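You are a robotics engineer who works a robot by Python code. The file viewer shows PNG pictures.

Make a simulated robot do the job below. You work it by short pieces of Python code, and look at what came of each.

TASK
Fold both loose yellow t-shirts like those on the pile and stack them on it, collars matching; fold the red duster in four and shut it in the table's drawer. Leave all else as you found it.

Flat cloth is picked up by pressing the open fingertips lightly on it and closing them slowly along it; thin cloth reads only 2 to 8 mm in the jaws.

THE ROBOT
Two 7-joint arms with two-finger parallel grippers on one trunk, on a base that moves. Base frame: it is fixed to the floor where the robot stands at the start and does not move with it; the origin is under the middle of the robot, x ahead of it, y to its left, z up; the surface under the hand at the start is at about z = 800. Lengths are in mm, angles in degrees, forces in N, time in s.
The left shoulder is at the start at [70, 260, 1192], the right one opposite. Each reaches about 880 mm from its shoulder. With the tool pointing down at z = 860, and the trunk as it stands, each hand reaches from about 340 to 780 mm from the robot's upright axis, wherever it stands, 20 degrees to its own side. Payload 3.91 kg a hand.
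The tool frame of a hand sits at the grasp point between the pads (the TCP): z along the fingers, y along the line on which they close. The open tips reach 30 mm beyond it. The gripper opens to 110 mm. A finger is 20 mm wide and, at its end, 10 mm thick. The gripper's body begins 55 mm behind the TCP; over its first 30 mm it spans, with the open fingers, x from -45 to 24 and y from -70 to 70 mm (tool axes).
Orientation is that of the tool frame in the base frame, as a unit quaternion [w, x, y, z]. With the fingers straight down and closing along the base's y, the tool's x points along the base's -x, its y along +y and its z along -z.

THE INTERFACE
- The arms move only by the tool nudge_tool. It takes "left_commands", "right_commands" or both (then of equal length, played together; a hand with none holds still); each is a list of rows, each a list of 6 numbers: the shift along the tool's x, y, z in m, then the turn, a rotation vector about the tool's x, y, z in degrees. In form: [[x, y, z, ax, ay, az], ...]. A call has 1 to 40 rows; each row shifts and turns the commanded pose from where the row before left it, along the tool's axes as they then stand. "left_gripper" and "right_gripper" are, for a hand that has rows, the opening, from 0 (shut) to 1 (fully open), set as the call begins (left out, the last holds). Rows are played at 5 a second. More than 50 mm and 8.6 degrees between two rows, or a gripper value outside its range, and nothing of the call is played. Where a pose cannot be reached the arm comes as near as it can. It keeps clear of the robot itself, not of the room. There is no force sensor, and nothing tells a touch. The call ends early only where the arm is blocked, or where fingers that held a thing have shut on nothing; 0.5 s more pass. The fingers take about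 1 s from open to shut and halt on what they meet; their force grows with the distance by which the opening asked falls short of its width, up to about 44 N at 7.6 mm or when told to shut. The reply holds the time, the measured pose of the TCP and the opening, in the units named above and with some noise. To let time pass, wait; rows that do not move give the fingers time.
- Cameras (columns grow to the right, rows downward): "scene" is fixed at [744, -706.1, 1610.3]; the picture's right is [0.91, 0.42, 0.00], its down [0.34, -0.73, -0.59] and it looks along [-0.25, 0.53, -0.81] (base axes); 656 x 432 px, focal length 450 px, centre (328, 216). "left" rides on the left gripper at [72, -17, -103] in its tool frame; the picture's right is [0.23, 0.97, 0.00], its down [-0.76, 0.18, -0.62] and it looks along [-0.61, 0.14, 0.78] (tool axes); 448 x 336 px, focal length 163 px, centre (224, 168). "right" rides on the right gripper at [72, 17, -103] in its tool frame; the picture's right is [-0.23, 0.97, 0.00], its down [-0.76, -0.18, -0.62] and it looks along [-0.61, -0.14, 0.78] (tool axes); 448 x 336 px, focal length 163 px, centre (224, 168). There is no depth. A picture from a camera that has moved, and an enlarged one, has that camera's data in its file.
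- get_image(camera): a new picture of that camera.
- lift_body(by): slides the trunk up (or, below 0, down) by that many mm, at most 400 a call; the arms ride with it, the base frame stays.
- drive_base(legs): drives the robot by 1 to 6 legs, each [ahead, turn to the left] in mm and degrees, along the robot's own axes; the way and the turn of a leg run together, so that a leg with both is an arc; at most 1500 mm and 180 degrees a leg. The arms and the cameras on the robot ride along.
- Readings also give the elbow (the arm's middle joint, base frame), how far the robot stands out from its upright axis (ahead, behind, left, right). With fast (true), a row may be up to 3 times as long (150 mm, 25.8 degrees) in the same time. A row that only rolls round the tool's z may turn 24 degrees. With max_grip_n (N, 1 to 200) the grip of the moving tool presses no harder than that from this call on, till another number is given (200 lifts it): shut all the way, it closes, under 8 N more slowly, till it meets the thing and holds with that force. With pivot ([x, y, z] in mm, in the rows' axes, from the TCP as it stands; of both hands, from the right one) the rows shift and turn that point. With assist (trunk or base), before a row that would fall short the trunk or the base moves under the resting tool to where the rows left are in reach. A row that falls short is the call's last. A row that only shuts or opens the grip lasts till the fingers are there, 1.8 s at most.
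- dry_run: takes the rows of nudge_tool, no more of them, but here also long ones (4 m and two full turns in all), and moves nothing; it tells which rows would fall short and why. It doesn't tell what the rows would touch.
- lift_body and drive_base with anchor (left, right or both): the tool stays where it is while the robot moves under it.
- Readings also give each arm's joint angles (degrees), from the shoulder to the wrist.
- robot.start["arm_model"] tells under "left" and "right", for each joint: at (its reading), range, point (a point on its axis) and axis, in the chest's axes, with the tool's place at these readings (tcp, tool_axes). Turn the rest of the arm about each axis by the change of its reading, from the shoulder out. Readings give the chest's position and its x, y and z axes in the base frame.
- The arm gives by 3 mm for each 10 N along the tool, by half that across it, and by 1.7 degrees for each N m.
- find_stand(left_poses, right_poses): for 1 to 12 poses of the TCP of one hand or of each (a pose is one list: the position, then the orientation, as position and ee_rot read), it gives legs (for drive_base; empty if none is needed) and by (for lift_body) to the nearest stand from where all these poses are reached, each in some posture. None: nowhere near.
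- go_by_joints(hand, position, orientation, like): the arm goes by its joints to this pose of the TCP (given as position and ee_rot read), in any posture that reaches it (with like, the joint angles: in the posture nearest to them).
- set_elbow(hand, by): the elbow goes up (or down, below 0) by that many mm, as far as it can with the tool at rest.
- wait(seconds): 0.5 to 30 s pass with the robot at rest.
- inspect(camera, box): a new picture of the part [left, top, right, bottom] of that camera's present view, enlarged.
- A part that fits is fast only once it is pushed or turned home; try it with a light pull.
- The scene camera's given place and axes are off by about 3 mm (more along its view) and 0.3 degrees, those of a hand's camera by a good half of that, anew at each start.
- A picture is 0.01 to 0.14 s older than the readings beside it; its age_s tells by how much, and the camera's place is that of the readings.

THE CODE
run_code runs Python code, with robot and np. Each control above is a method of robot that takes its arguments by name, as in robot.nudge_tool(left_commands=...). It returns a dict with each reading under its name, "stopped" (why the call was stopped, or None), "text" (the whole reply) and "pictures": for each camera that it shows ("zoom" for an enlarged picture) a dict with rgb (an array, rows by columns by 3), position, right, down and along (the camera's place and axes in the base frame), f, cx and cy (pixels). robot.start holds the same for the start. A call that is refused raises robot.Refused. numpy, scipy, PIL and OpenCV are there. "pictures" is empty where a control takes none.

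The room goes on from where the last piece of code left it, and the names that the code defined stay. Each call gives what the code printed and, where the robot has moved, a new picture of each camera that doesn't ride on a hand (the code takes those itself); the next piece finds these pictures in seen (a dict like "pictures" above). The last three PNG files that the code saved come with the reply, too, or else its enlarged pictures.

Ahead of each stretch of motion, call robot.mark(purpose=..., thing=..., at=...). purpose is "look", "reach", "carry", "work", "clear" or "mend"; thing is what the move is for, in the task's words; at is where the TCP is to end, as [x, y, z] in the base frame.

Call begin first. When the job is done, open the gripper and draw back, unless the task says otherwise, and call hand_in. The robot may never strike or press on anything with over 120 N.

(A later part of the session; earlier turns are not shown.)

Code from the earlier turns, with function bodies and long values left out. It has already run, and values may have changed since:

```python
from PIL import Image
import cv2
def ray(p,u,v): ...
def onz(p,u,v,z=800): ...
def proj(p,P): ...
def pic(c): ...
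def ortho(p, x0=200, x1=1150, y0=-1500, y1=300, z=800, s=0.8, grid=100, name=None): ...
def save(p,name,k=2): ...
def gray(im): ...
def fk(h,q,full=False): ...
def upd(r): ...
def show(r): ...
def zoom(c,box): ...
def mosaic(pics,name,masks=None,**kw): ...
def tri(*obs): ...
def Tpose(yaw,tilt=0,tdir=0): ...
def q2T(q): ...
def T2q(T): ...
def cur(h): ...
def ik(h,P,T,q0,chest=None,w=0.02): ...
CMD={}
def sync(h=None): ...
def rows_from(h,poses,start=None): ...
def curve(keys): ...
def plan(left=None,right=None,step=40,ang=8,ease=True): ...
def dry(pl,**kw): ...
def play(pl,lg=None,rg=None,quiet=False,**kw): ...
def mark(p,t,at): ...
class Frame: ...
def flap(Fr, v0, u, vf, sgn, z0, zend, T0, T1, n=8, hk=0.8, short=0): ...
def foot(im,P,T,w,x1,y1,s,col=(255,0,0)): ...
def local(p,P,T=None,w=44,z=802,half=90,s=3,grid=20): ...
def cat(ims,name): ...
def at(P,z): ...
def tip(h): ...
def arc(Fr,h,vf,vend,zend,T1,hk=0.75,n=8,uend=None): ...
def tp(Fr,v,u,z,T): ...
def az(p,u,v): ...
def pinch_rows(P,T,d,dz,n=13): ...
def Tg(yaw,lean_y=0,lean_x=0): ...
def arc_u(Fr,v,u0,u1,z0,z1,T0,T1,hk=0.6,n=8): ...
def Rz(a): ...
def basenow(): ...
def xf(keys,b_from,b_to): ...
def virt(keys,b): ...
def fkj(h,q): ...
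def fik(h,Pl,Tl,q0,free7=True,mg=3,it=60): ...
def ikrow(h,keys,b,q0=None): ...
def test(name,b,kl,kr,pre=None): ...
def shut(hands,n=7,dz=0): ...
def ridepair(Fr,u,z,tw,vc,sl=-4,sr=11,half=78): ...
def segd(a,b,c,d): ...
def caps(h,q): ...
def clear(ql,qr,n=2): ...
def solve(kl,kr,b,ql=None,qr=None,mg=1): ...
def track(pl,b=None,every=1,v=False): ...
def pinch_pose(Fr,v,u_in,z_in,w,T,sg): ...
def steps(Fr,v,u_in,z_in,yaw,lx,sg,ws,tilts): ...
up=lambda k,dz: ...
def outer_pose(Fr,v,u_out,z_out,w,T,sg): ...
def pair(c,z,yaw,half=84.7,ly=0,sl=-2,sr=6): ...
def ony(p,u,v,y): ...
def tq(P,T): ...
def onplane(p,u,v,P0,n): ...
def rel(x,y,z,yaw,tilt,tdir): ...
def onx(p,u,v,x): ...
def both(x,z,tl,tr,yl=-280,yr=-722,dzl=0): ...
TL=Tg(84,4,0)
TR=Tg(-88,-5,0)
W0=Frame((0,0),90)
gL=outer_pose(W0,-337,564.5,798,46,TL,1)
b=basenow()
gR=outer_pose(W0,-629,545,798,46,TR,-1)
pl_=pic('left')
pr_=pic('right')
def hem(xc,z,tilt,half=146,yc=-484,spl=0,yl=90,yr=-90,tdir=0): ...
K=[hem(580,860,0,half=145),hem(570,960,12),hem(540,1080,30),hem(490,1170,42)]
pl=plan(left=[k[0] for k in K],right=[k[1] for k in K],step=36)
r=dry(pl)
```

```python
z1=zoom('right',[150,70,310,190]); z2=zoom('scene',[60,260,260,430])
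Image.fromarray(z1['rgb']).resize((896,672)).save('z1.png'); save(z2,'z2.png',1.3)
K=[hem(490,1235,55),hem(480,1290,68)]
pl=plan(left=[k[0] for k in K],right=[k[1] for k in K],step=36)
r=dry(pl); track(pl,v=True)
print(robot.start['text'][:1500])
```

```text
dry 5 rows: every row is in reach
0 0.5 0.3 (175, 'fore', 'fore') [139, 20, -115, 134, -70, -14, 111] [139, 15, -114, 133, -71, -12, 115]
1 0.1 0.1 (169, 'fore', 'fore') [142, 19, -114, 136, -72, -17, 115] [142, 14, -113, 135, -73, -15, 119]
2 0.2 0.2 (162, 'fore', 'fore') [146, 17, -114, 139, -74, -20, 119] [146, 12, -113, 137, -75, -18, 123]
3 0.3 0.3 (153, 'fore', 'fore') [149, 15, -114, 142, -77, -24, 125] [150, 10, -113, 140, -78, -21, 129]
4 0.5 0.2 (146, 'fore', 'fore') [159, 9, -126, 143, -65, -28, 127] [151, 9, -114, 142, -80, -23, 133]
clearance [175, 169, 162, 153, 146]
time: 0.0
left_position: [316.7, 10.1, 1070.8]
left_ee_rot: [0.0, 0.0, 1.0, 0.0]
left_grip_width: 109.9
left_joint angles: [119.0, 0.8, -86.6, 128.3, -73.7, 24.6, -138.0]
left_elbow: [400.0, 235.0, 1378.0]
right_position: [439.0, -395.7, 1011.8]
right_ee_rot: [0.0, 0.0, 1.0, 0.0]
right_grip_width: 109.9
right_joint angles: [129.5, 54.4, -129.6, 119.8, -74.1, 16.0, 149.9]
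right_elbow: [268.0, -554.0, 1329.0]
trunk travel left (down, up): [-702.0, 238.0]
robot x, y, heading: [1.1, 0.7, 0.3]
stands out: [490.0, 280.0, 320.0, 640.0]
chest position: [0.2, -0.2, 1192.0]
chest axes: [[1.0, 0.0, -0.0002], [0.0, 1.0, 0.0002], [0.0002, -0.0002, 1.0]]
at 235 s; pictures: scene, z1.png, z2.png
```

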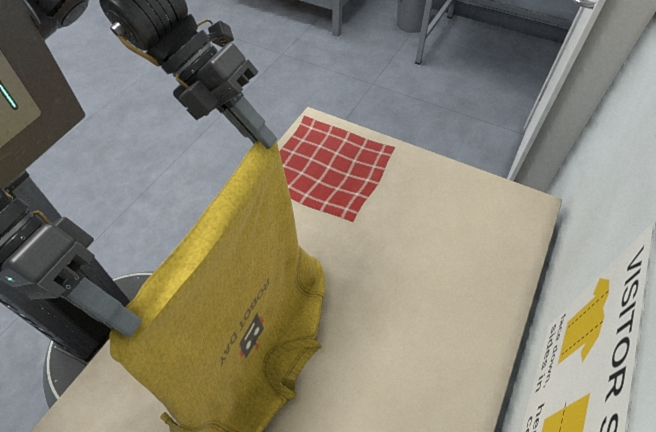

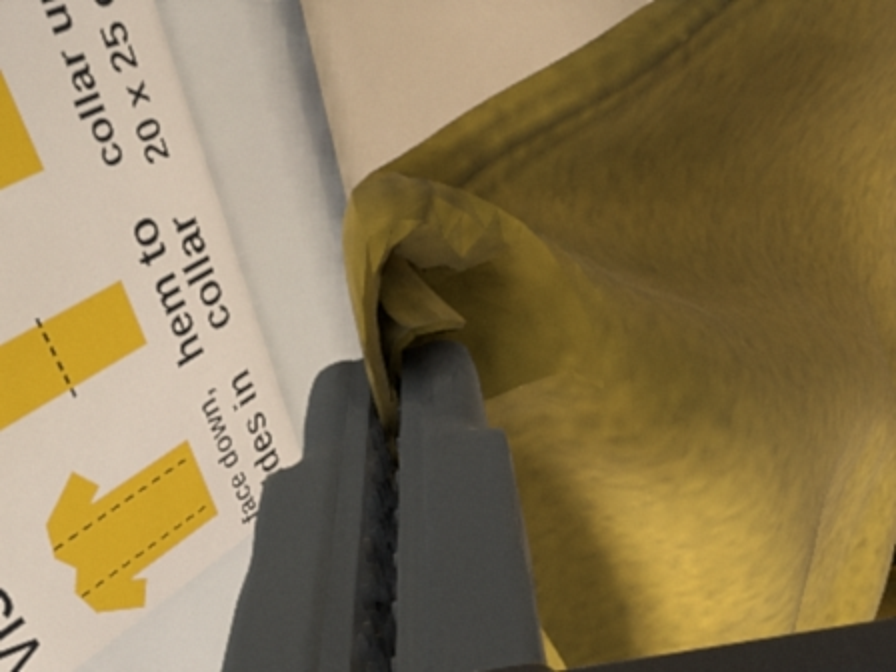

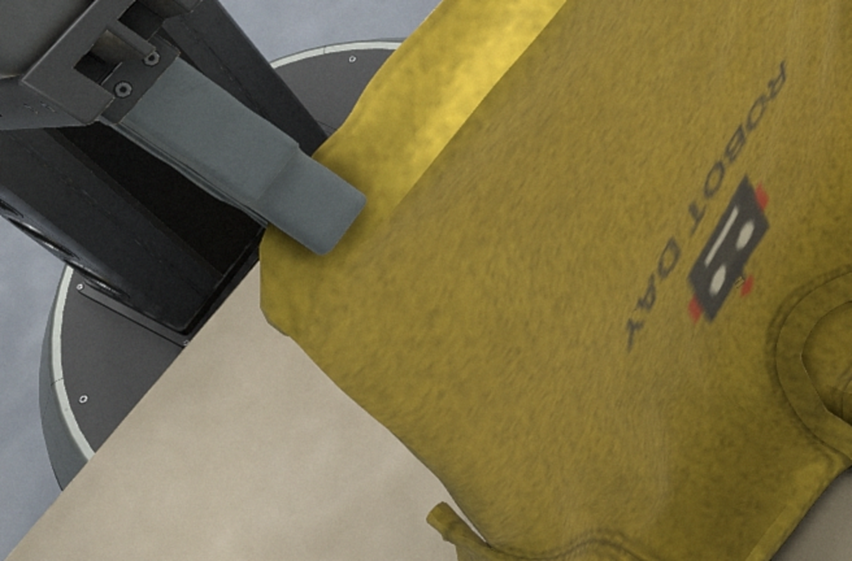

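```python
K=[hem(495,1235,55),hem(495,1290,68)]
pl=plan(left=[k[0] for k in K],right=[k[1] for k in K],step=36)
r=dry(pl)
if 'short' not in r['text']:
    mark('work','second yellow t-shirt (turn it face down)',K[-1][0][0])
    play(pl)
    mark('work','second yellow t-shirt (turn it face down)',K[-1][0][0]-[310,0,0])
    r=robot.drive_base(legs=[[-310,0]]); show(r); print(r['text'][:300]); sync()
    cat([pic('left')['rgb'],pic('right')['rgb']],'raw.png')
```

```text
dry 5 rows: every row is in reach
t 236.3 rows 5
  left [ 466.1 -336.9 1301.7] err [-1.1  1.1  0.5] rot 0.5 w 3.8 q [153, 13, -120, 141, -72, -28, 125] el [215.0, -176.0, 1575.0]
  right [ 464.9 -627.3 1298.9] err [-2.3  2.7 -2.3] rot 0.1 w 3.0 q [154, 6, -121, 140, -72, -26, 131] el [213.0, -771.0, 1584.0]
  chest [-35.7, -499.7, 1249.1]
t 239.2 stopped: None
  left [160.0, -341.1, 1301.6] [0.4, 0.591, 0.582, 0.391] w 3.8 q [152.9, 13.4, -120.2, 141.4, -72.4, -27.9, 124.7] el [-89.0, -178.0, 1575.0]
  right [156.2, -631.6, 1299.0] [0.393, -0.583, 0.589, -0.398] w 3.0 q [154.4, 6.0, -120.7, 139.5, -72.0, -25.4, 130.6] el [-97.0, -773.0, 1584.0]
  base [-343.7, -499.4, 0.0] chest [-343.0, -498.9, 1249.1]
time: 239.2
left_position: [160.0, -341.1, 1301.6]
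left_ee_rot: [0.4, 0.591, 0.582, 0.391]
left_grip_width: 3.8
left_joint angles: [152.9, 13.4, -120.2, 141.4, -72.4, -27.9, 124.7]
left_elbow: [-89.0, -178.0, 1575.0]
right_position: [156.2, -631.6, 1299.0]
right_ee_rot: [0.393, -0.583, 0.589, -0.398
at 240 s; pictures: scene, raw.png
```

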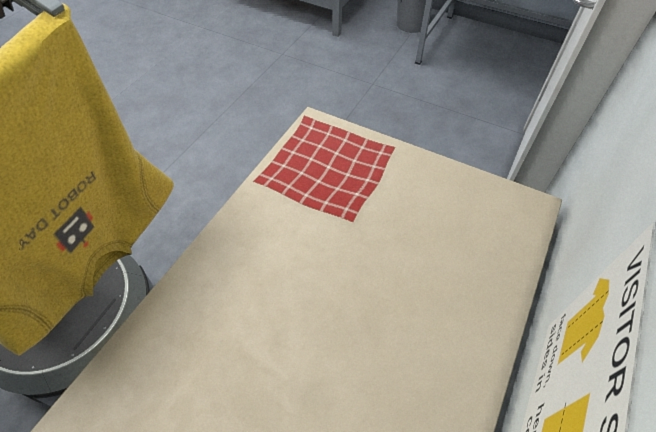

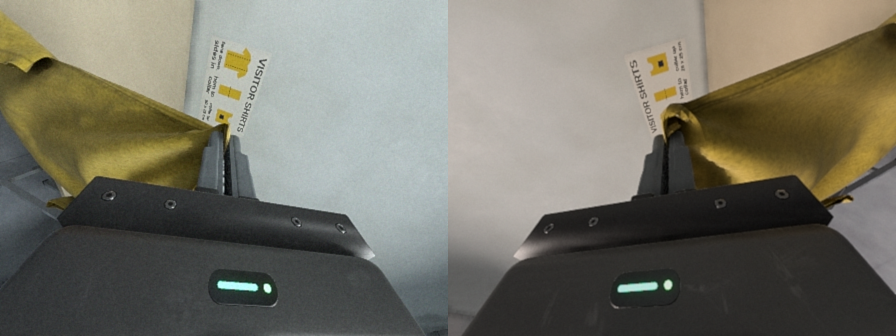

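```python
a=pic('scene'); 
import time as _t
_t.sleep(0.6); b_=pic('scene')
cat([cv2.resize(a['rgb'][:,:300],None,fx=2,fy=2),cv2.resize(b_['rgb'][:,:300],None,fx=2,fy=2)],'sw.png')
print(tip('left'),tip('right'))
K=[hem(175,1230,55,yc=-486),hem(160,1120,38,yc=-486),hem(160,980,18,yc=-486),hem(170,860,0,yc=-486)]
pl=plan(left=[k[0] for k in K],right=[k[1] for k in K],step=38)
r=dry(pl); track(pl,every=2)
bE=np.array([150,-499,1249,0.])
E=hem(745,813,-10,yc=-486)
ikrow('left',[E[0]],bE,[88,8,-126,64,-53,9,54]); ikrow('right',[E[1]],bE,[89,7,-127,71,-53,6,66])
E=hem(745,813,-20,yc=-486)
ikrow('left',[E[0]],bE,[88,8,-126,64,-53,9,54]); ikrow('right',[E[1]],bE,[89,7,-127,71,-53,6,66])
```

```text
[ 187.80822192 -341.62981059 1290.35624197] [ 184.02003535 -631.91828726 1287.77750802]
dry 13 rows: every row is in reach
clearance [153, 165, 168, 175, 183, 188, 187]
    left [ 750. -340.  843.] rel [ 600.  159. -406.] [87, 3, -127, 52, -63, 27, 53] 0.2 el [448. 258. -38.]
    right [ 750. -632.  843.] rel [ 600. -133. -406.] [87, 0, -131, 51, -60, 30, 57] 0.3 el [ 447. -234.  -35.]
    left [ 755. -340.  841.] rel [ 605.  159. -408.] [82, -7, -144, 29, -66, 53, 42] 7.6 el [437. 195. -72.]
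    right [ 755. -632.  841.] rel [ 605. -133. -408.] [82, -9, -144, 29, -65, 53, 46] 9.9 el [ 434. -180.  -71.]
at 243 s; pictures: scene, sw.png
```

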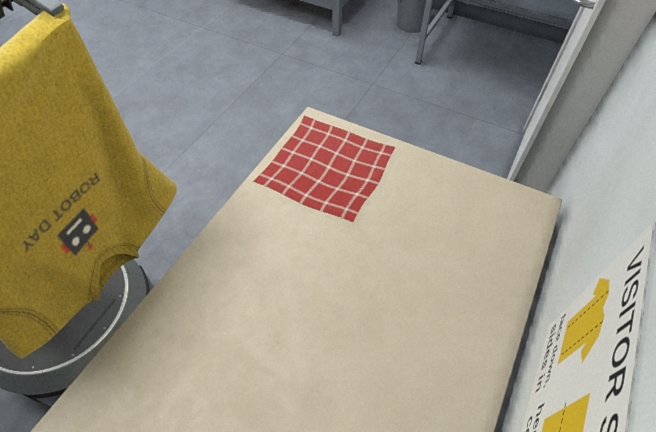

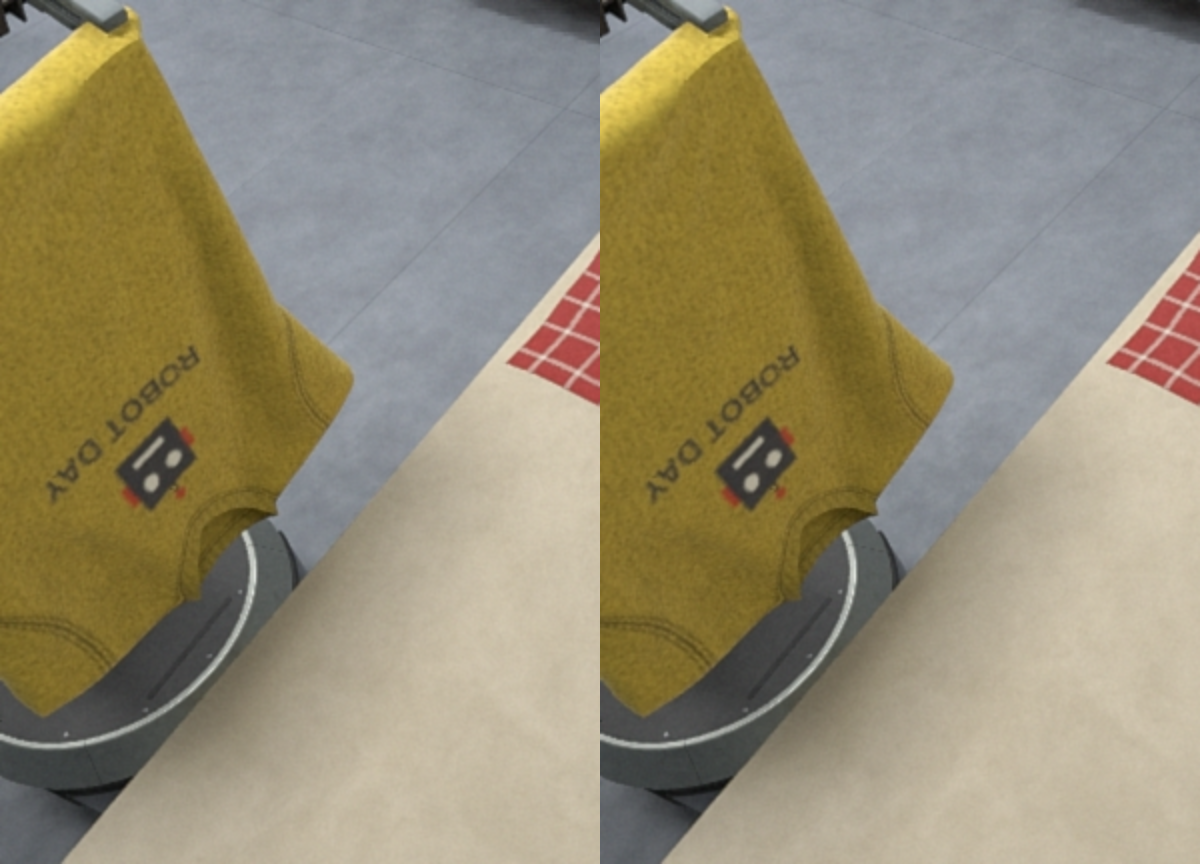

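```python
mark('work','second yellow t-shirt (lay it face down)',K[-1][0][0])
play(pl)
a=pic('scene'); save(a,'a.png',1.5)
mark('work','second yellow t-shirt (lay it face down)',K[-1][0][0]+[495,0,0])
r=robot.drive_base(legs=[[495,0]]); show(r); sync()
pl_=pic('left'); pr_=pic('right'); ps=pic('scene')
cat([pl_['rgb'],pr_['rgb']],'raw.png')
mosaic([ps,pl_,pr_],'m.png',x0=150,x1=850,y0=-850,y1=-150,z=802,s=0.75,grid=50)
```

```text
t 246.5 rows 13
  left [ 171.5 -340.7  890. ] err [ 1.5 -0.7  0. ] rot 0.1 w 3.5 q [98, 17, -124, 98, -57, 3, 80] el [96.0, -156.0, 1282.0]
  right [ 171.4 -632.9  889.7] err [ 1.4 -0.9 -0.3] rot 0.4 w 3.0 q [99, 12, -126, 97, -56, 4, 83] el [99.0, -817.0, 1286.0]
  chest [-343.4, -499.1, 1247.7]
t 249.8 stopped: None
  left [679.1, -337.7, 888.6] [-0.002, 0.705, 0.709, -0.001] w 3.5 q [97.9, 16.6, -124.5, 97.9, -57.2, 3.4, 80.1] el [601.0, -154.0, 1281.0]
  right [681.1, -629.6, 888.6] [-0.001, 0.709, -0.705, -0.002] w 3.0 q [98.5, 12.5, -125.6, 96.4, -55.5, 4.7, 82.6] el [608.0, -815.0, 1285.0]
  base [161.3, -499.1, 0.0] chest [166.0, -499.0, 1247.7]
at 251 s; pictures: scene, a.png, raw.png, m.png
```

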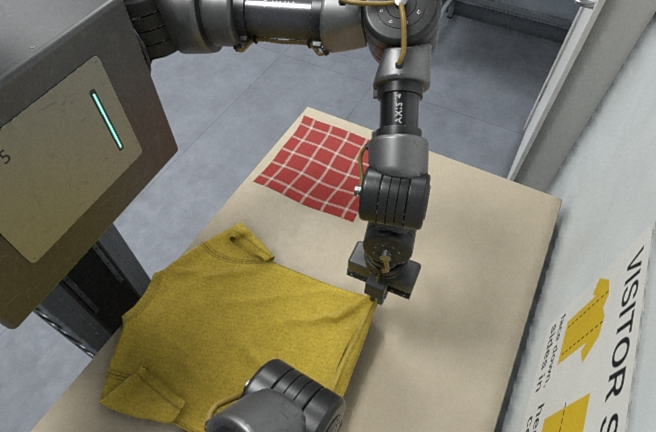

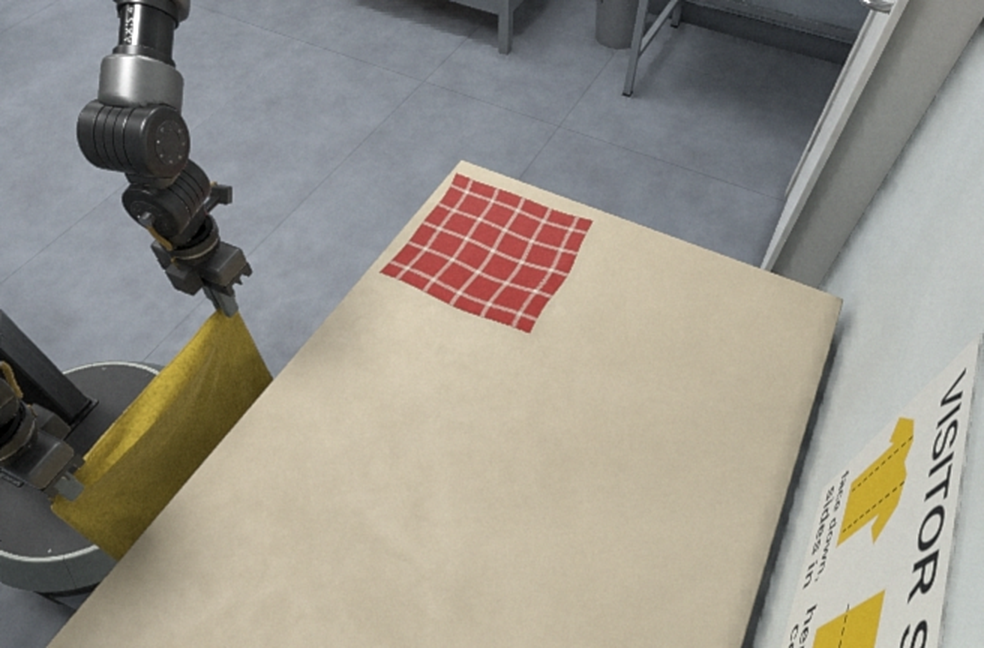

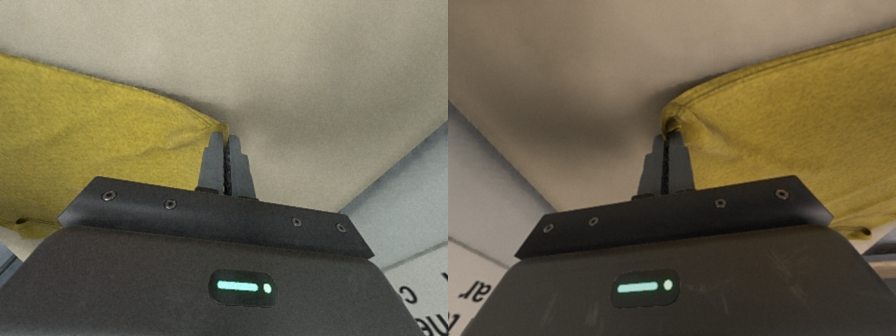

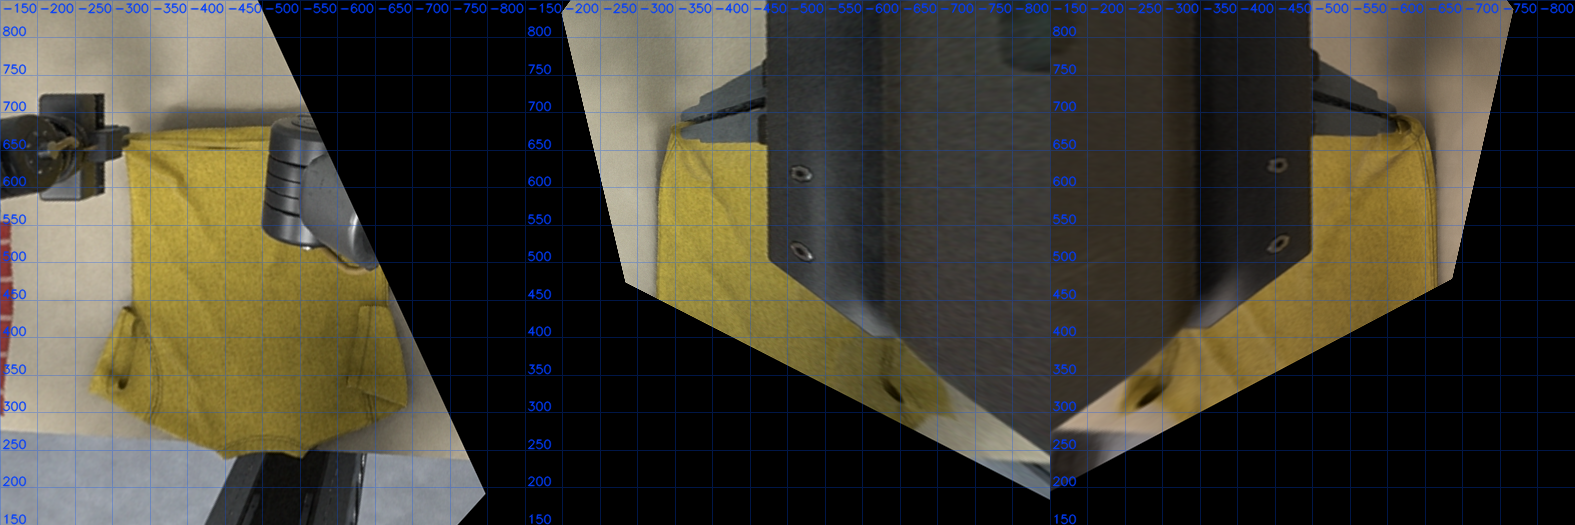

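```python
print(tip('left'),tip('right'),basenow())
K=[hem(712,838,-5,yc=-484,half=147),hem(738,812,-12,yc=-484,half=148)]
pl=plan(left=[k[0] for k in K],right=[k[1] for k in K],step=22)
r=dry(pl)
if 'short' not in r['text']:
    mark('work','second yellow t-shirt (lay it face down)',K[-1][0][0])
    play(pl)
    play({h:[CMD[h]] for h in CMD},lg=30,rg=30,max_grip_n=200,quiet=True)
    z1=zoom('left',[130,70,320,212]);z2=zoom('right',[130,70,320,212])
    cat([cv2.resize(z['rgb'],None,fx=1.7,fy=1.7) for z in (z1,z2)],'raw.png')
```

```text
[ 678.97258318 -337.65792784  858.60030009] [ 681.05720763 -629.47282325  858.60030009] [ 1.66000000e+02 -4.99000000e+02  1.24770000e+03  2.06263915e-01]
dry 5 rows: every row is in reach
t 252.4 rows 5
  left [ 742.1 -336.2  843.1] err [-2.1 -0.2  1.8] rot 0.3 w 3.5 q [88, 6, -127, 59, -63, 27, 56] el [610.0, -225.0, 1218.0]
  right [ 742.2 -631.9  842.5] err [-2.   0.1  1.2] rot 0.5 w 3.0 q [88, 2, -129, 58, -61, 28, 60] el [613.0, -749.0, 1219.0]
  chest [162.9, -499.3, 1248.0]
at 258 s; pictures: scene, raw.png
```

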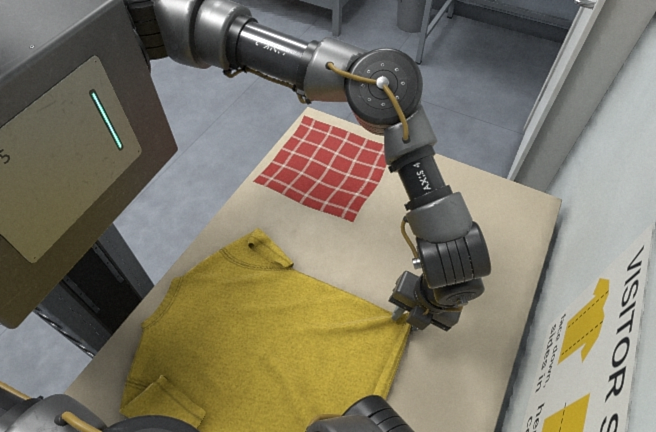

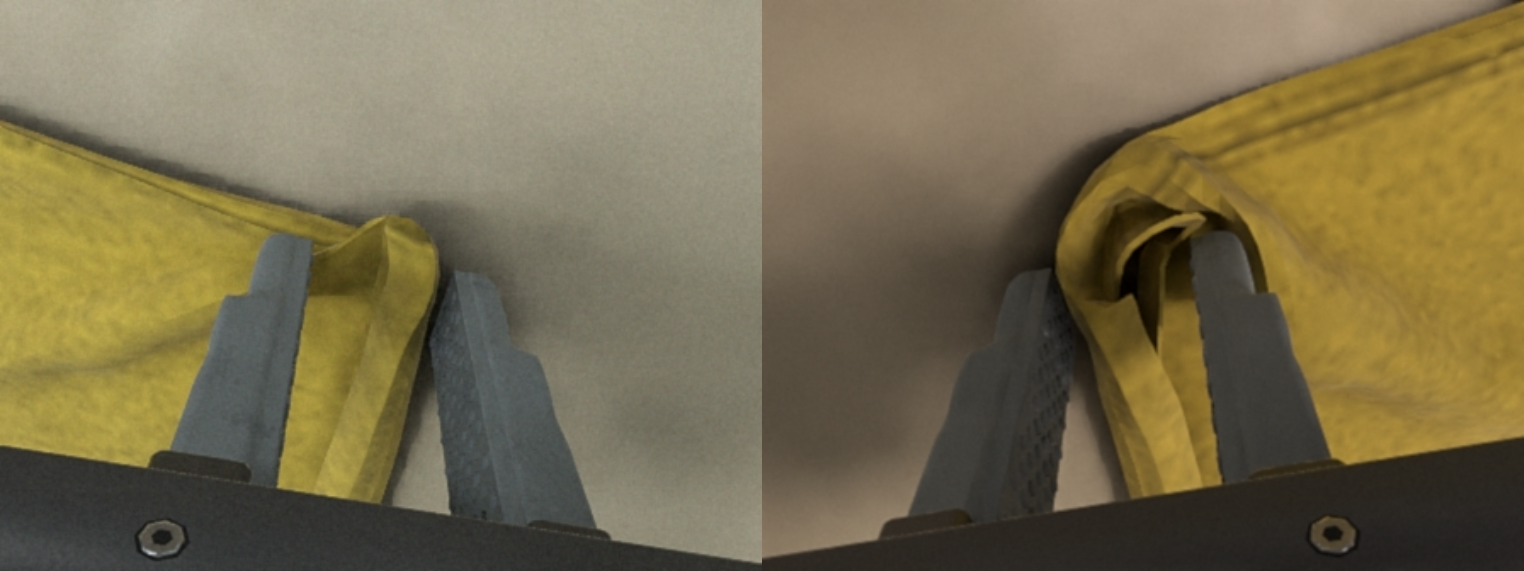

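```python
kl=[tq((765,-333,811),Tpose(90,-6,0)),tq((795,-328,812),Tpose(90,0,0)),tq((812,-326,835),Tpose(90,8,0)),tq((785,-322,885),Tpose(90,8,0))]
kr=[tq((763,-644,812),Tpose(-90,-6,0)),tq((790,-668,812),Tpose(-90,0,0)),tq((806,-682,835),Tpose(-90,8,0)),tq((785,-684,885),Tpose(-90,8,0))]
pl=plan(left=kl,right=kr,step=20); r=dry(pl)
if 'short' not in r['text']:
    mark('work','second yellow t-shirt (smooth the hem)',kl[-1][0])
    play(pl)
    pl_=pic('left'); pr_=pic('right'); ps=pic('scene')
    cat([cv2.resize(z['rgb'],None,fx=1.7,fy=1.7) for z in (pl_,pr_)],'raw.png')
    mosaic([ps,pl_,pr_],'m.png',x0=230,x1=880,y0=-800,y1=-200,z=802,s=0.85,grid=50)
```

```text
dry 9 rows: every row is in reach
t 260.6 rows 9
  left [ 778.6 -322.7  915.7] err [-2.2 -0.7  1. ] rot 0.3 w 30.5 q [98, 16, -122, 81, -58, 4, 66] el [602.0, -161.0, 1281.0]
  right [ 778.5 -684.3  916. ] err [-2.3 -0.3  1.3] rot 0.1 w 30.0 q [97, 18, -120, 81, -60, 3, 65] el [602.0, -848.0, 1277.0]
  chest [163.6, -499.0, 1247.2]
at 261 s; pictures: scene, raw.png, m.png
```

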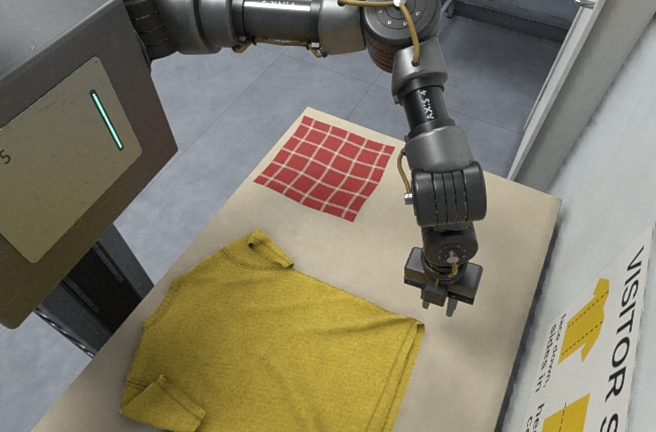

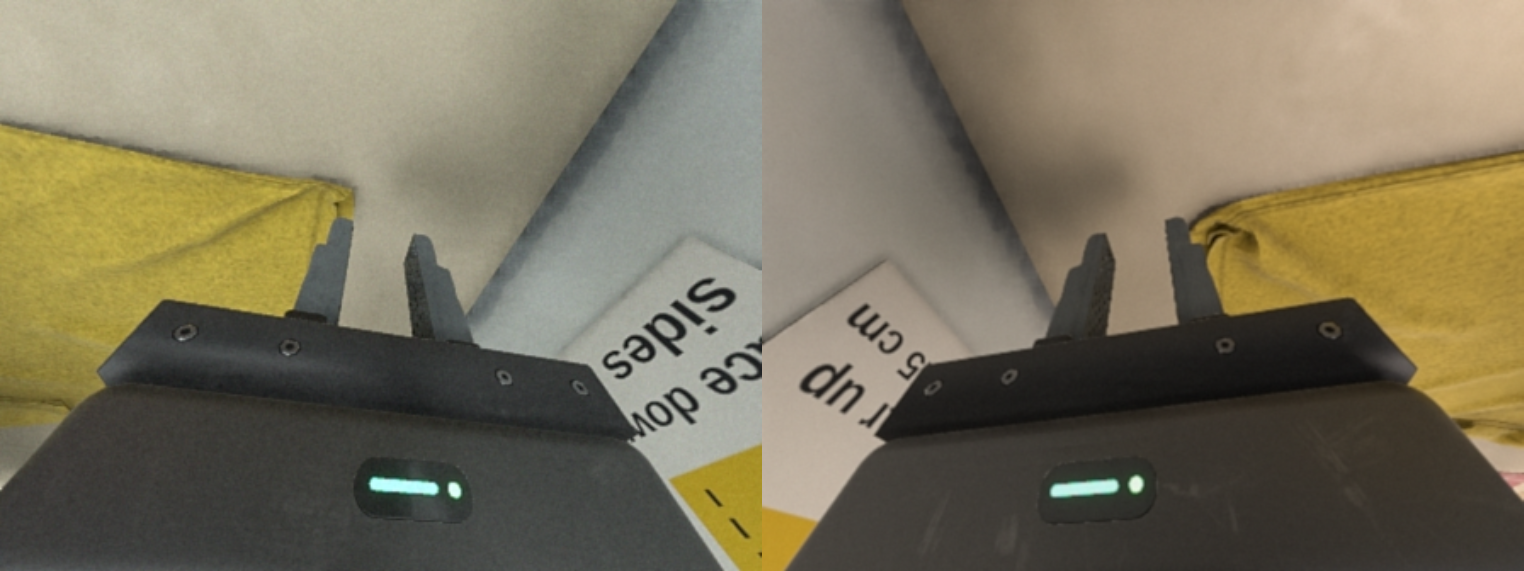

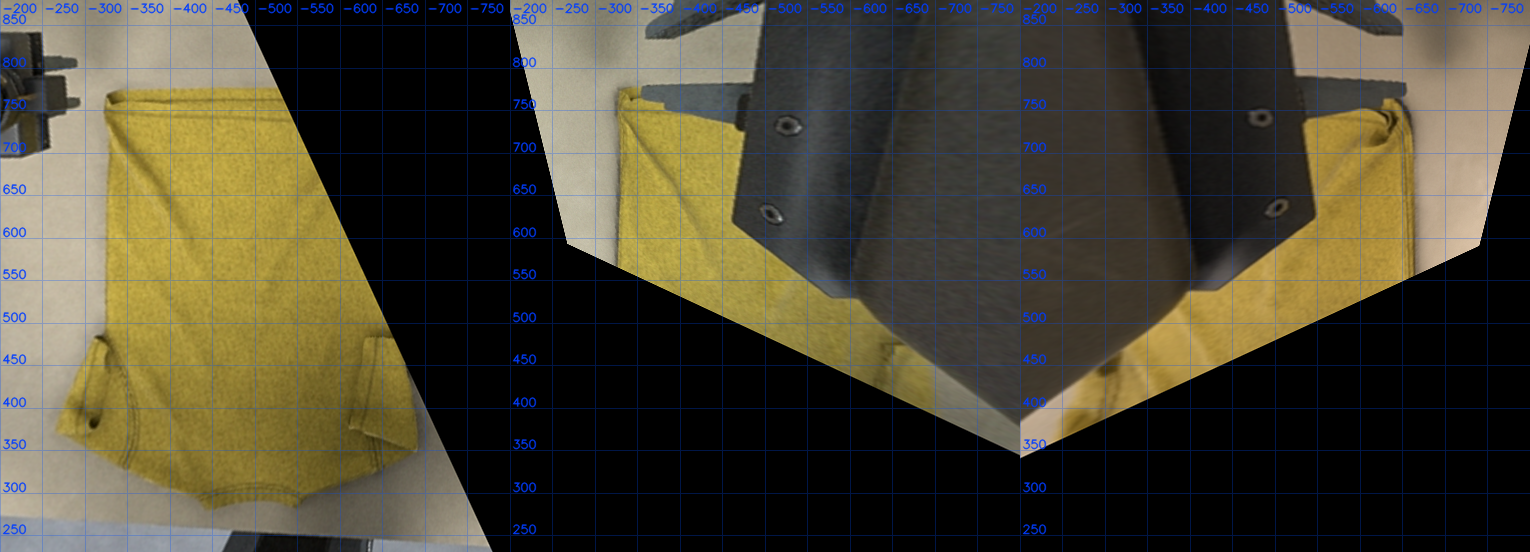

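```python
zs=zoom('scene',[105,215,435,432]); 
ortho(zs,x0=260,x1=800,y0=-720,y1=-240,z=803,s=2,grid=50,name='o1.png')
zr=zoom('right',[225,85,385,205]); save(zr,'zr.png',2)
za=zoom('scene',[205,215,315,288]); zb=zoom('scene',[110,360,220,432])
cat([za['rgb'][:428],zb['rgb'][:428]],'zs.png')
```

```text
at 261 s; pictures: o1.png, zr.png, zs.png
```

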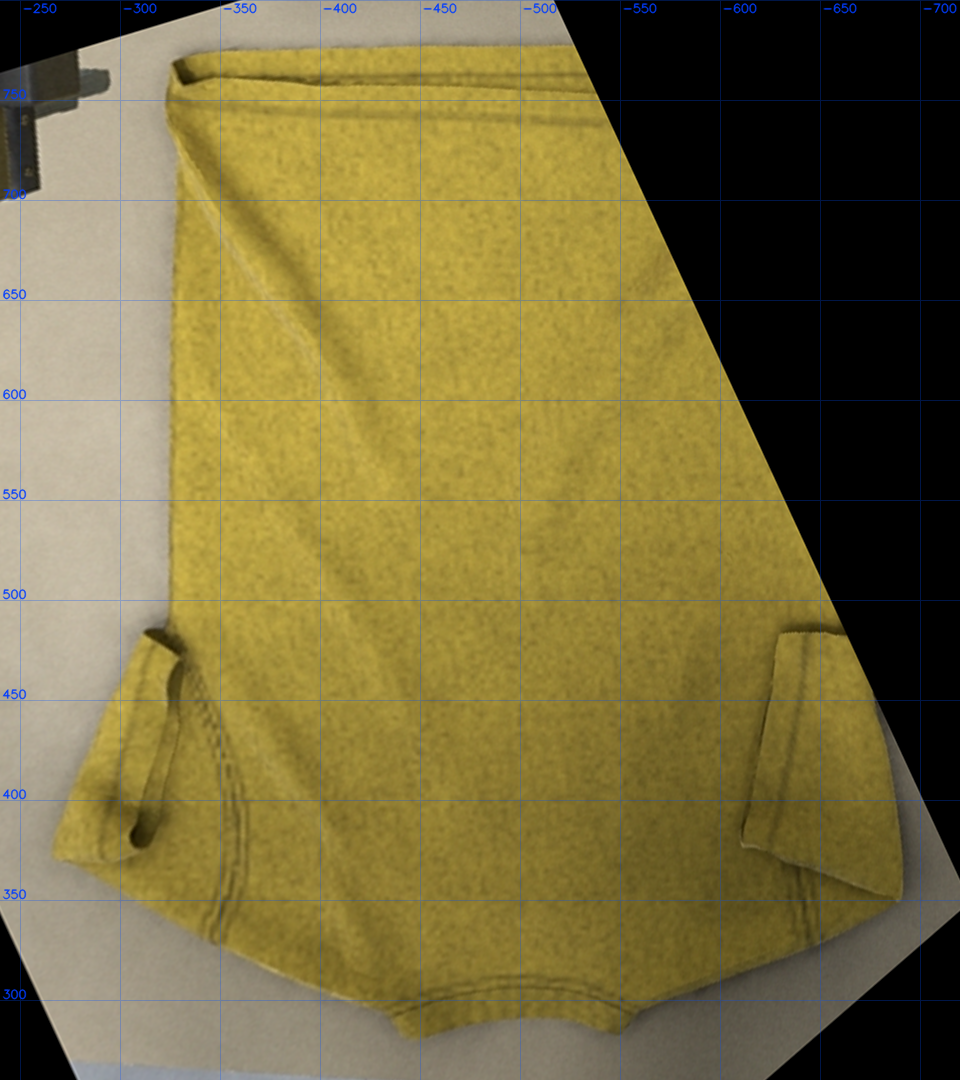

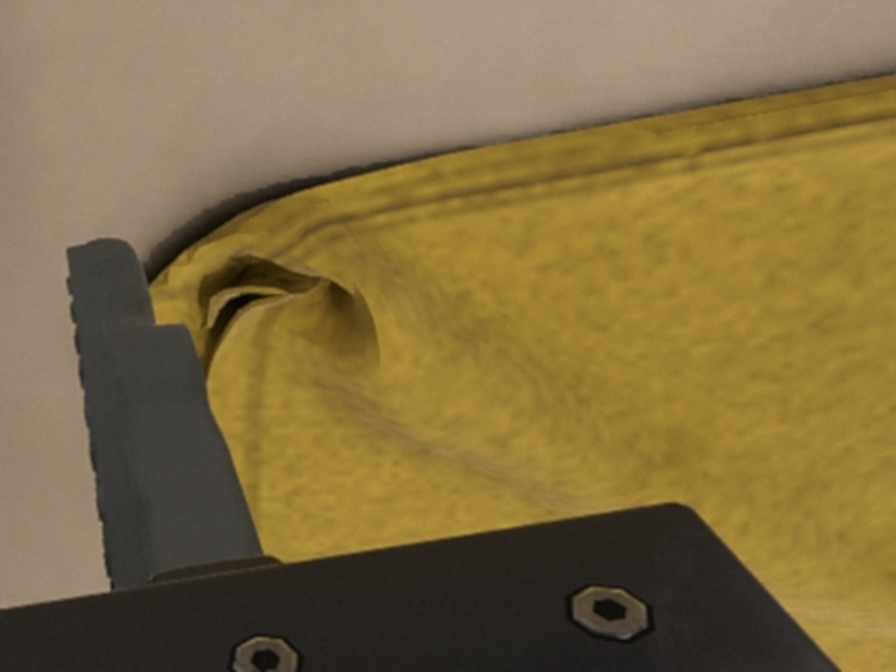

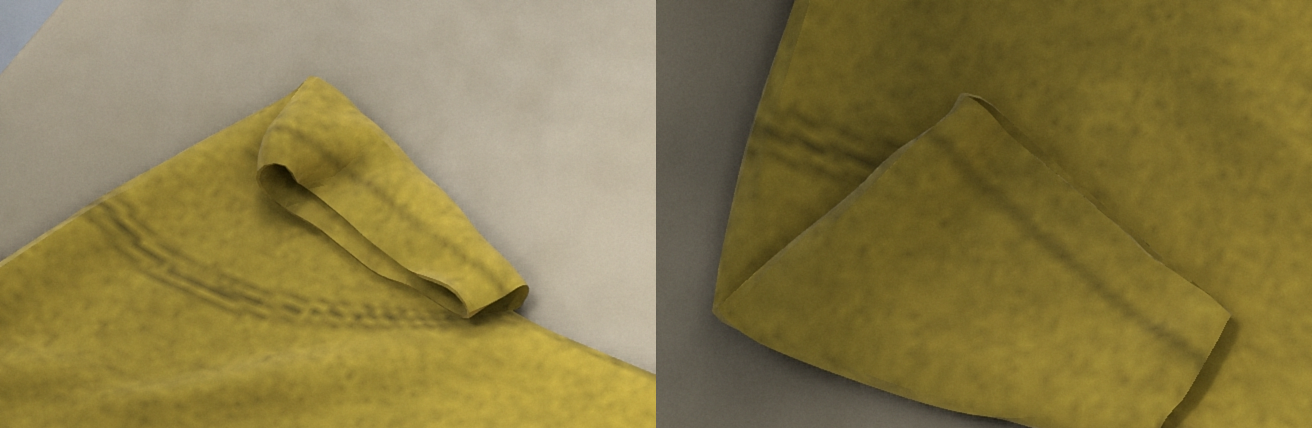

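```python
def sidekeys(sg,yawc=0,yawh=0,xc=432,xh=742,spl=12):
    # sg=+1: left side (cuff: left hand, hem: right hand). returns cuff keys, hem keys
    yc=-497
    def T(yaw,ly,lx=0): return Tpose(yaw,np.hypot(ly,lx),np.degrees(np.arctan2(ly,lx)))
    c=[tq((xc,yc+sg*235,800),T(yawc+sg*25,-sg*4)),tq((xc,yc+sg*110,900),T(yawc+sg*5,sg*10)),tq((xc,yc-sg*30,818),T(yawc-sg*10,sg*15)),tq((xc,yc-sg*80,815),T(yawc-sg*10,sg*15))]
    h=[tq((xh,yc+sg*152,800),T(yawh,-sg*4,2)),tq((xh,yc+sg*105,840),T(yawh,sg*8,spl)),tq((xh,yc+sg*65,814),T(yawh,sg*18,spl)),tq((xh,yc+sg*15,812),T(yawh,sg*18,spl))]
    return c,h
def evalb(KL,KR,b,ql,qr):
    worst=0;cl=999
    for kl,kr in zip(KL,KR):
        ql,qr,el,er=solve(kl,kr,b,ql,qr,mg=3); worst=max(worst,el,er); cl=min(cl,clear(ql,qr,1)[0][0])
    return worst,cl,ql,qr
q0l=[90,15,-110,100,-55,10,-20]; q0r=[90,5,-125,70,-55,15,-20]
c,h=sidekeys(1)
res=[]
t0=_t.time()
for bx in (60,100,140):
  for by in (-560,-520,-480):
    for hd in (0,10,20):
        b=np.array([bx,by,1248,hd]); w,cl,ql,qr=evalb(c,h,b,q0l,q0r); res.append((round(w),cl,bx,by,hd))
print(_t.time()-t0)
for x in sorted(res,key=lambda x:(x[0]>2,x[0],-x[1]))[:14]: print(x)
```

```text
2.8343052864074707
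(45, 13, 140, -560, 10)
(50, 85, 100, -520, 10)
(51, 15, 140, -480, 0)
(54, 101, 140, -520, 10)
(60, 120, 100, -560, 20)
(60, -3, 60, -560, 20)
(62, 122, 140, -560, 20)
(65, 49, 60, -520, 10)
(69, 71, 60, -480, 10)
(70, 95, 100, -480, 10)
(71, 66, 100, -560, 10)
(73, 13, 140, -520, 0)
(74, 112, 140, -480, 10)
(80, 126, 100, -520, 20)
at 261 s; pictures: none, as the robot has not moved
```

```python
b=np.array([100,-520,1248,10])
ikrow('left',c,b,q0l); ikrow('right',h,b,q0r)
b=np.array([100,-480,1248,10])
ikrow('left',c,b,q0l); ikrow('right',h,b,q0r)
```

```text
left [ 432. -260.  830.] rel [ 372.  198. -418.] [83, 30, -119, 122, -60, -20, 12] 0.2 el [406. 428. -53.]
    left [ 432. -392.  930.] rel [ 349.   68. -318.] [97, -3, -111, 123, -76, -1, 29] 0.2 el [445. 211.  36.]
    left [ 432. -535.  847.] rel [ 324.  -72. -401.] [81, -20, -111, 94, -81, -5, 5] 25.1 el [410. 104. -65.]
    left [ 432. -585.  844.] rel [ 316. -121. -404.] [76, -20, -106, 89, -81, -9, 1] 49.7 el [404. 103. -88.]
    right [ 741. -343.  830.] rel [ 662.   63. -418.] [83, -20, -135, 34, -48, 24, -10] 50.4 el [ 413. -110.  -62.]
    right [ 736. -396.  869.] rel [ 648.   12. -379.] [89, -9, -126, 53, -48, 9, -8] 0.3 el [ 438. -171.  -21.]
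    right [ 736. -441.  842.] rel [ 640.  -33. -406.] [86, 4, -123, 67, -36, 1, -10] 0.1 el [ 448. -263.  -38.]
    right [ 736. -491.  840.] rel [ 631.  -82. -408.] [87, 11, -124, 74, -34, 0, -12] 0.1 el [ 445. -310.  -31.]
    left [ 432. -260.  830.] rel [ 365.  159. -418.] [82, 23, -118, 122, -61, -21, 19] 0.2 el [423. 386. -58.]
    left [ 432. -392.  930.] rel [ 342.   29. -318.] [96, -8, -110, 118, -77, 0, 30] 0.2 el [438. 174.  33.]
    left [ 432. -535.  847.] rel [ 317. -112. -401.] [77, -20, -107, 91, -81, -8, 2] 44.8 el [406. 103. -81.]
    left [ 432. -585.  844.] rel [ 309. -161. -404.] [72, -20, -101, 86, -81, -14, -2] 70.1 el [ 398.  102. -109.]
    right [ 741. -343.  830.] rel [ 655.   24. -418.] [84, -20, -144, 34, -46, 31, -6] 30.3 el [ 415. -113.  -59.]
    right [ 736. -396.  869.] rel [ 641.  -28. -379.] [92, -3, -128, 63, -45, 7, -5] 0.1 el [ 446. -212.   -5.]
    right [ 736. -441.  842.] rel [ 633.  -72. -406.] [89, 9, -127, 74, -33, 0, -10] 0.1 el [ 447. -296.  -25.]
    right [ 736. -491.  840.] rel [ 624. -121. -408.] [90, 15, -129, 79, -31, -1, -12] 0.1 el [ 440. -340.  -19.]
at 261 s; pictures: none, as the robot has not moved
```

```python
def TT(yaw,ly,lx=0): return Tpose(yaw,np.hypot(ly,lx),np.degrees(np.arctan2(ly,lx)))
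def sidekeys(sg,yawc=0,yawh=0,xc=432,xh=738,spl=10,lf=20):
    yc=-497
    c=[tq((xc,yc+sg*235,800),TT(yawc+sg*25,-sg*4)),tq((xc,yc+sg*110,900),TT(yawc+sg*5,-sg*8)),tq((xc,yc-sg*30,818),TT(yawc-sg*10,-sg*lf)),tq((xc,yc-sg*80,815),TT(yawc-sg*10,-sg*(lf+8)))]
    h=[tq((xh,yc+sg*152,800),TT(yawh,-sg*4,3)),tq((xh,yc+sg*105,840),TT(yawh,sg*8,spl)),tq((xh,yc+sg*65,814),TT(yawh,sg*18,spl)),tq((xh,yc+sg*15,812),TT(yawh,sg*18,spl))]
    return c,h
c,h=sidekeys(1)
res=[]
for bx in (80,120,160):
  for by in (-510,):
    for hd in (8,14,20,26):
      for cz in (1190,1248,1310):
        b=np.array([bx,by,cz,hd]); w,cl,ql,qr=evalb(c,h,b,q0l,q0r); res.append((round(w),cl,bx,by,hd,cz))
for x in sorted(res,key=lambda x:(x[0]>2,x[0],-x[1]))[:14]: print(x)
```

```text
(0, 136, 80, -510, 26, 1190)
(0, 136, 80, -510, 26, 1248)
(0, 136, 120, -510, 20, 1190)
(0, 136, 120, -510, 26, 1190)
(0, 136, 120, -510, 26, 1248)
(0, 136, 120, -510, 26, 1310)
(0, 136, 160, -510, 14, 1190)
(0, 136, 160, -510, 20, 1190)
(0, 136, 160, -510, 20, 1248)
(0, 136, 160, -510, 20, 1310)
(0, 136, 160, -510, 26, 1190)
(0, 136, 160, -510, 26, 1248)
(0, 136, 160, -510, 26, 1310)
(0, 134, 120, -510, 20, 1248)
at 261 s; pictures: none, as the robot has not moved
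```

```python
for hd in (20,24,28):
    b=np.array([163,-499,1248,hd]); print(hd,evalb(c,h,b,q0l,q0r)[:2])
mark('reach','left side of the second yellow t-shirt',[790,-420,915])
r=robot.drive_base(legs=[[0,24]]); show(r); sync(); print(basenow())
kl=[tq((560,-200,890),Tpose(75,4,0)),tq((425,-300,868),Tpose(24,0,0))]
kr=[tq((775,-385,885),Tpose(-35,6,0)),tq((742,-345,862),Tpose(0,3,0))]
pl=plan(left=kl,right=kr); r=dry(pl); track(pl,every=2)
if 'short' not in r['text']:
    mark('reach','left side of the second yellow t-shirt',kl[-1][0])
    play(pl,lg=46,rg=46)
    pl_=pic('left'); pr_=pic('right'); ps=pic('scene')
    zl=zoom('left',[130,60,330,210]); zr=zoom('right',[120,60,320,210])
    cat([cv2.resize(z['rgb'],None,fx=1.7,fy=1.7) for z in (zl,zr)],'raw.png')
    cat([local(pl_,CMD['left'][0],CMD['left'][1],46),local(ps,CMD['left'][0],CMD['left'][1],46),local(pr_,CMD['right'][0],CMD['right'][1],46)],'loc.png')
```

```text
20 (np.float64(0.3), 136)
24 (np.float64(0.3), 136)
28 (np.float64(0.2), 136)
t 262.4 stopped: None
  left [653.3, -88.1, 916.9] [0.039, 0.544, 0.836, 0.06] w 30.5 q [97.9, 15.7, -121.8, 80.8, -58.2, 4.5, 66.2] el [425.0, -11.0, 1282.0]
  right [801.1, -418.1, 915.5] [-0.059, 0.837, -0.543, 0.038] w 30.0 q [97.0, 17.8, -120.0, 81.2, -59.9, 3.4, 64.9] el [706.0, -638.0, 1277.0]
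  base [161.8, -498.4, 24.5] chest [164.2, -500.6, 1247.2]
[ 164.2        -500.6        1247.2          24.32493155]
dry 13 rows: every row is in reach
clearance [244, 199, 161, 150, 152, 155, 165]
t 265.5 rows 13
  left [ 424.5 -299.5  897.4] err [-0.5  0.5 -0.6] rot 0.4 w 46.4 q [98, -1, -123, 130, -58, -14, 34] el [476.0, -107.0, 1288.0]
  right [ 740.  -345.   891.6] err [-0.4  0.  -0.4] rot 0.3 w 45.9 q [97, 3, -127, 76, -56, 12, 9] el [678.0, -548.0, 1275.0]
  chest [163.5, -499.0, 1249.5]
at 266 s; pictures: scene, raw.png, loc.png
```

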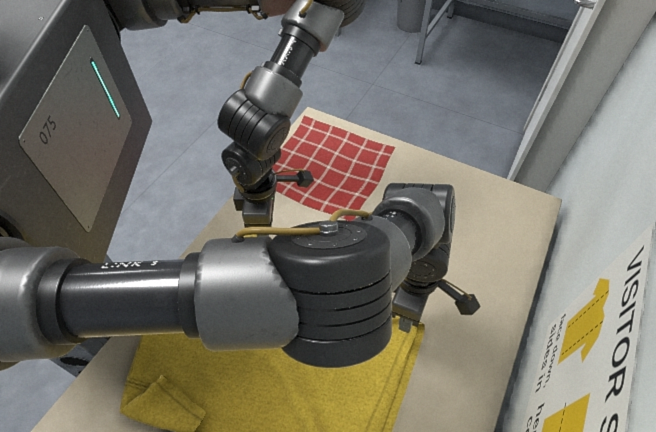

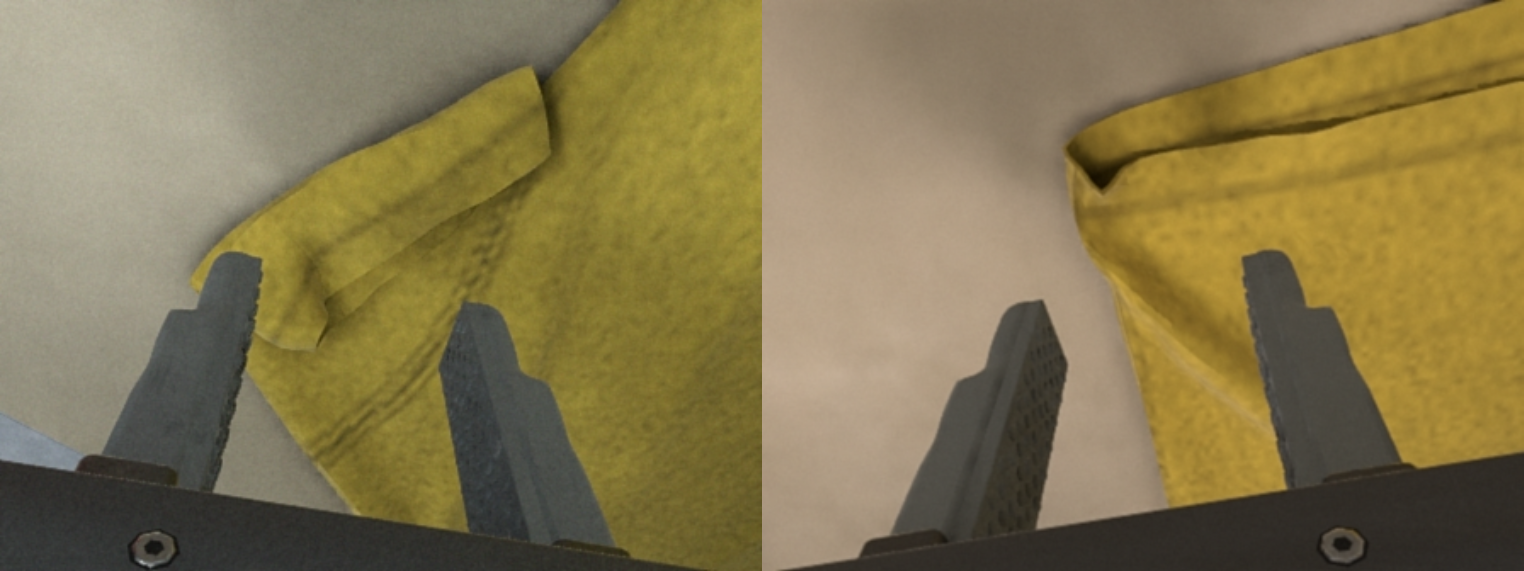

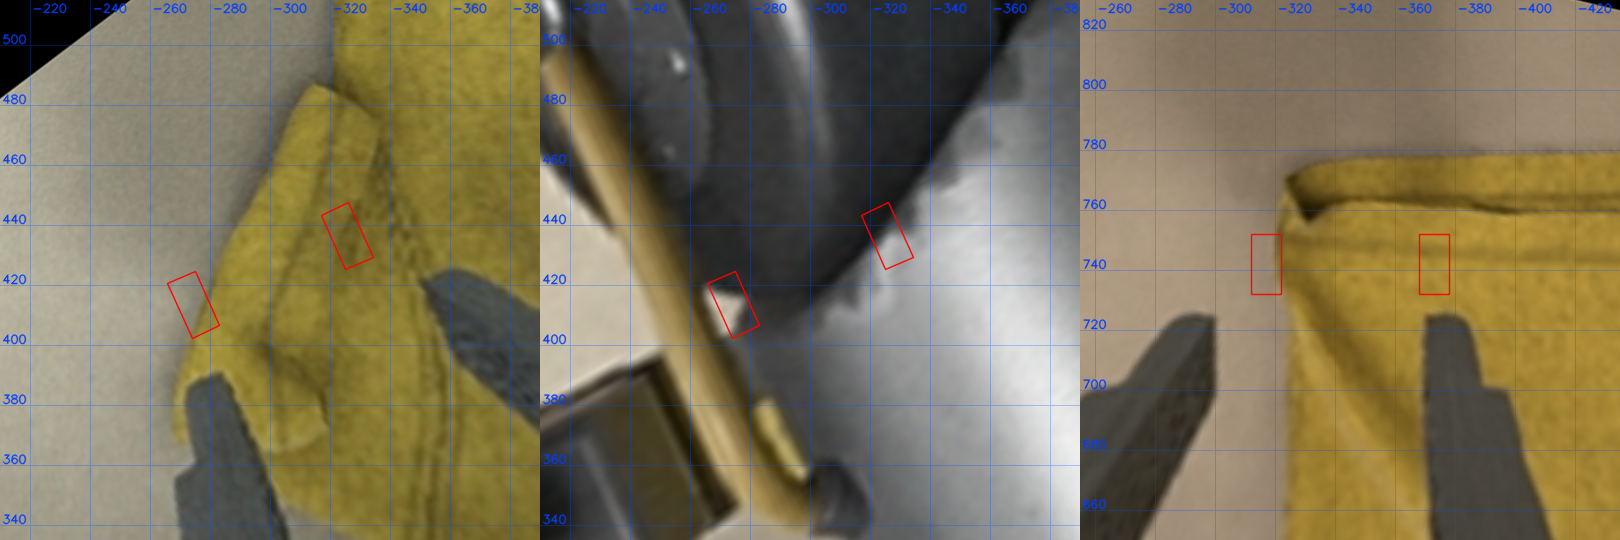

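```python
print(za['rgb'].shape,zl['rgb'].shape)
k=1.7
print('fold underarm',tri((za,527,287),(zl,532/k,66/k)))
print('cuff underarm',tri((za,467,317),(zl,551/k,150/k)))
print('cuff top',tri((za,262,185),(zl,318/k,348/k)))
print('cuff notch',tri((za,300,188),(zl,325/k,302/k)))
print('fold top',tri((za,314,77),(zl,192/k,285/k)))
print('seam end',tri((za,98,208),(zl,312/k,450/k)))
```

```text
(432, 656, 3) (336, 448, 3)
fold underarm (array([ 486.3, -313.5,  806.2]), array([1.2, 1.2]))
cuff underarm (array([ 474.1, -333.7,  808.4]), array([1.5, 1.5]))
cuff top (array([ 379.7, -317.2,  809.4]), array([2., 2.]))
cuff notch (array([ 391.7, -310.2,  803.2]), array([0.3, 0.3]))
fold top (array([ 373.7, -269. ,  809. ]), array([1.2, 1.2]))
seam end (array([ 330.1, -347. ,  802.5]), array([0.5, 0.5]))
at 266 s; pictures: none, as the robot has not moved
```

```python
def op(x,y,z,w,T,sg): return outer_pose(W0,y,x,z,w,T,sg)
nv=np.array([0.368,0.930]); S=np.array([442,-242.])
TLs=Tg(-22,12,0); TLp=Tg(-26,7,0)
p0=S-nv*107; p1=S-nv*50; p2=S+nv*6
kl=[op(*p0,830,46,Tg(-12,10,0),1),op(*p0,805.5,46,TLs,1),op(*p1,804.5,46,TLs,1),op(*p2,804.5,46,TLp,1)]
TRp=Tg(0,4,1)
gR=op(747,-317.5,798,46,TRp,1)
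kr=[up(gR,45),up(gR,30),up(gR,20),up(gR,14)]
pl=plan(left=kl,right=kr,step=18); r=dry(pl); track(pl,every=3)
if 'short' not in r['text']:
    mark('work','left sleeve of the second yellow t-shirt (turn it out)',kl[-1][0])
    play(pl)
    pl_=pic('left'); pr_=pic('right')
    cat([cv2.resize(z['rgb'],None,fx=1.7,fy=1.7) for z in (pl_,pr_)],'raw.png')
    cat([local(pl_,CMD['left'][0],CMD['left'][1],46),local(pr_,gR[0],gR[1],46)],'loc.png')
```

```text
dry 14 rows: every row is in reach
clearance [169, 172, 170, 167, 165]
t 268.8 rows 14
  left [ 435.  -253.3  838.2] err [-0.8  0.4 -0.1] rot 0.2 w 46.4 q [89, 13, -125, 121, -53, -14, -39] el [436.0, -24.0, 1224.0]
  right [ 746.6 -338.   844.1] err [ 0.2  0.4 -0.1] rot 0.4 w 45.9 q [88, -2, -126, 60, -62, 14, 0] el [662.0, -518.0, 1219.0]
  chest [163.5, -499.2, 1247.4]
at 269 s; pictures: scene, raw.png, loc.png
```

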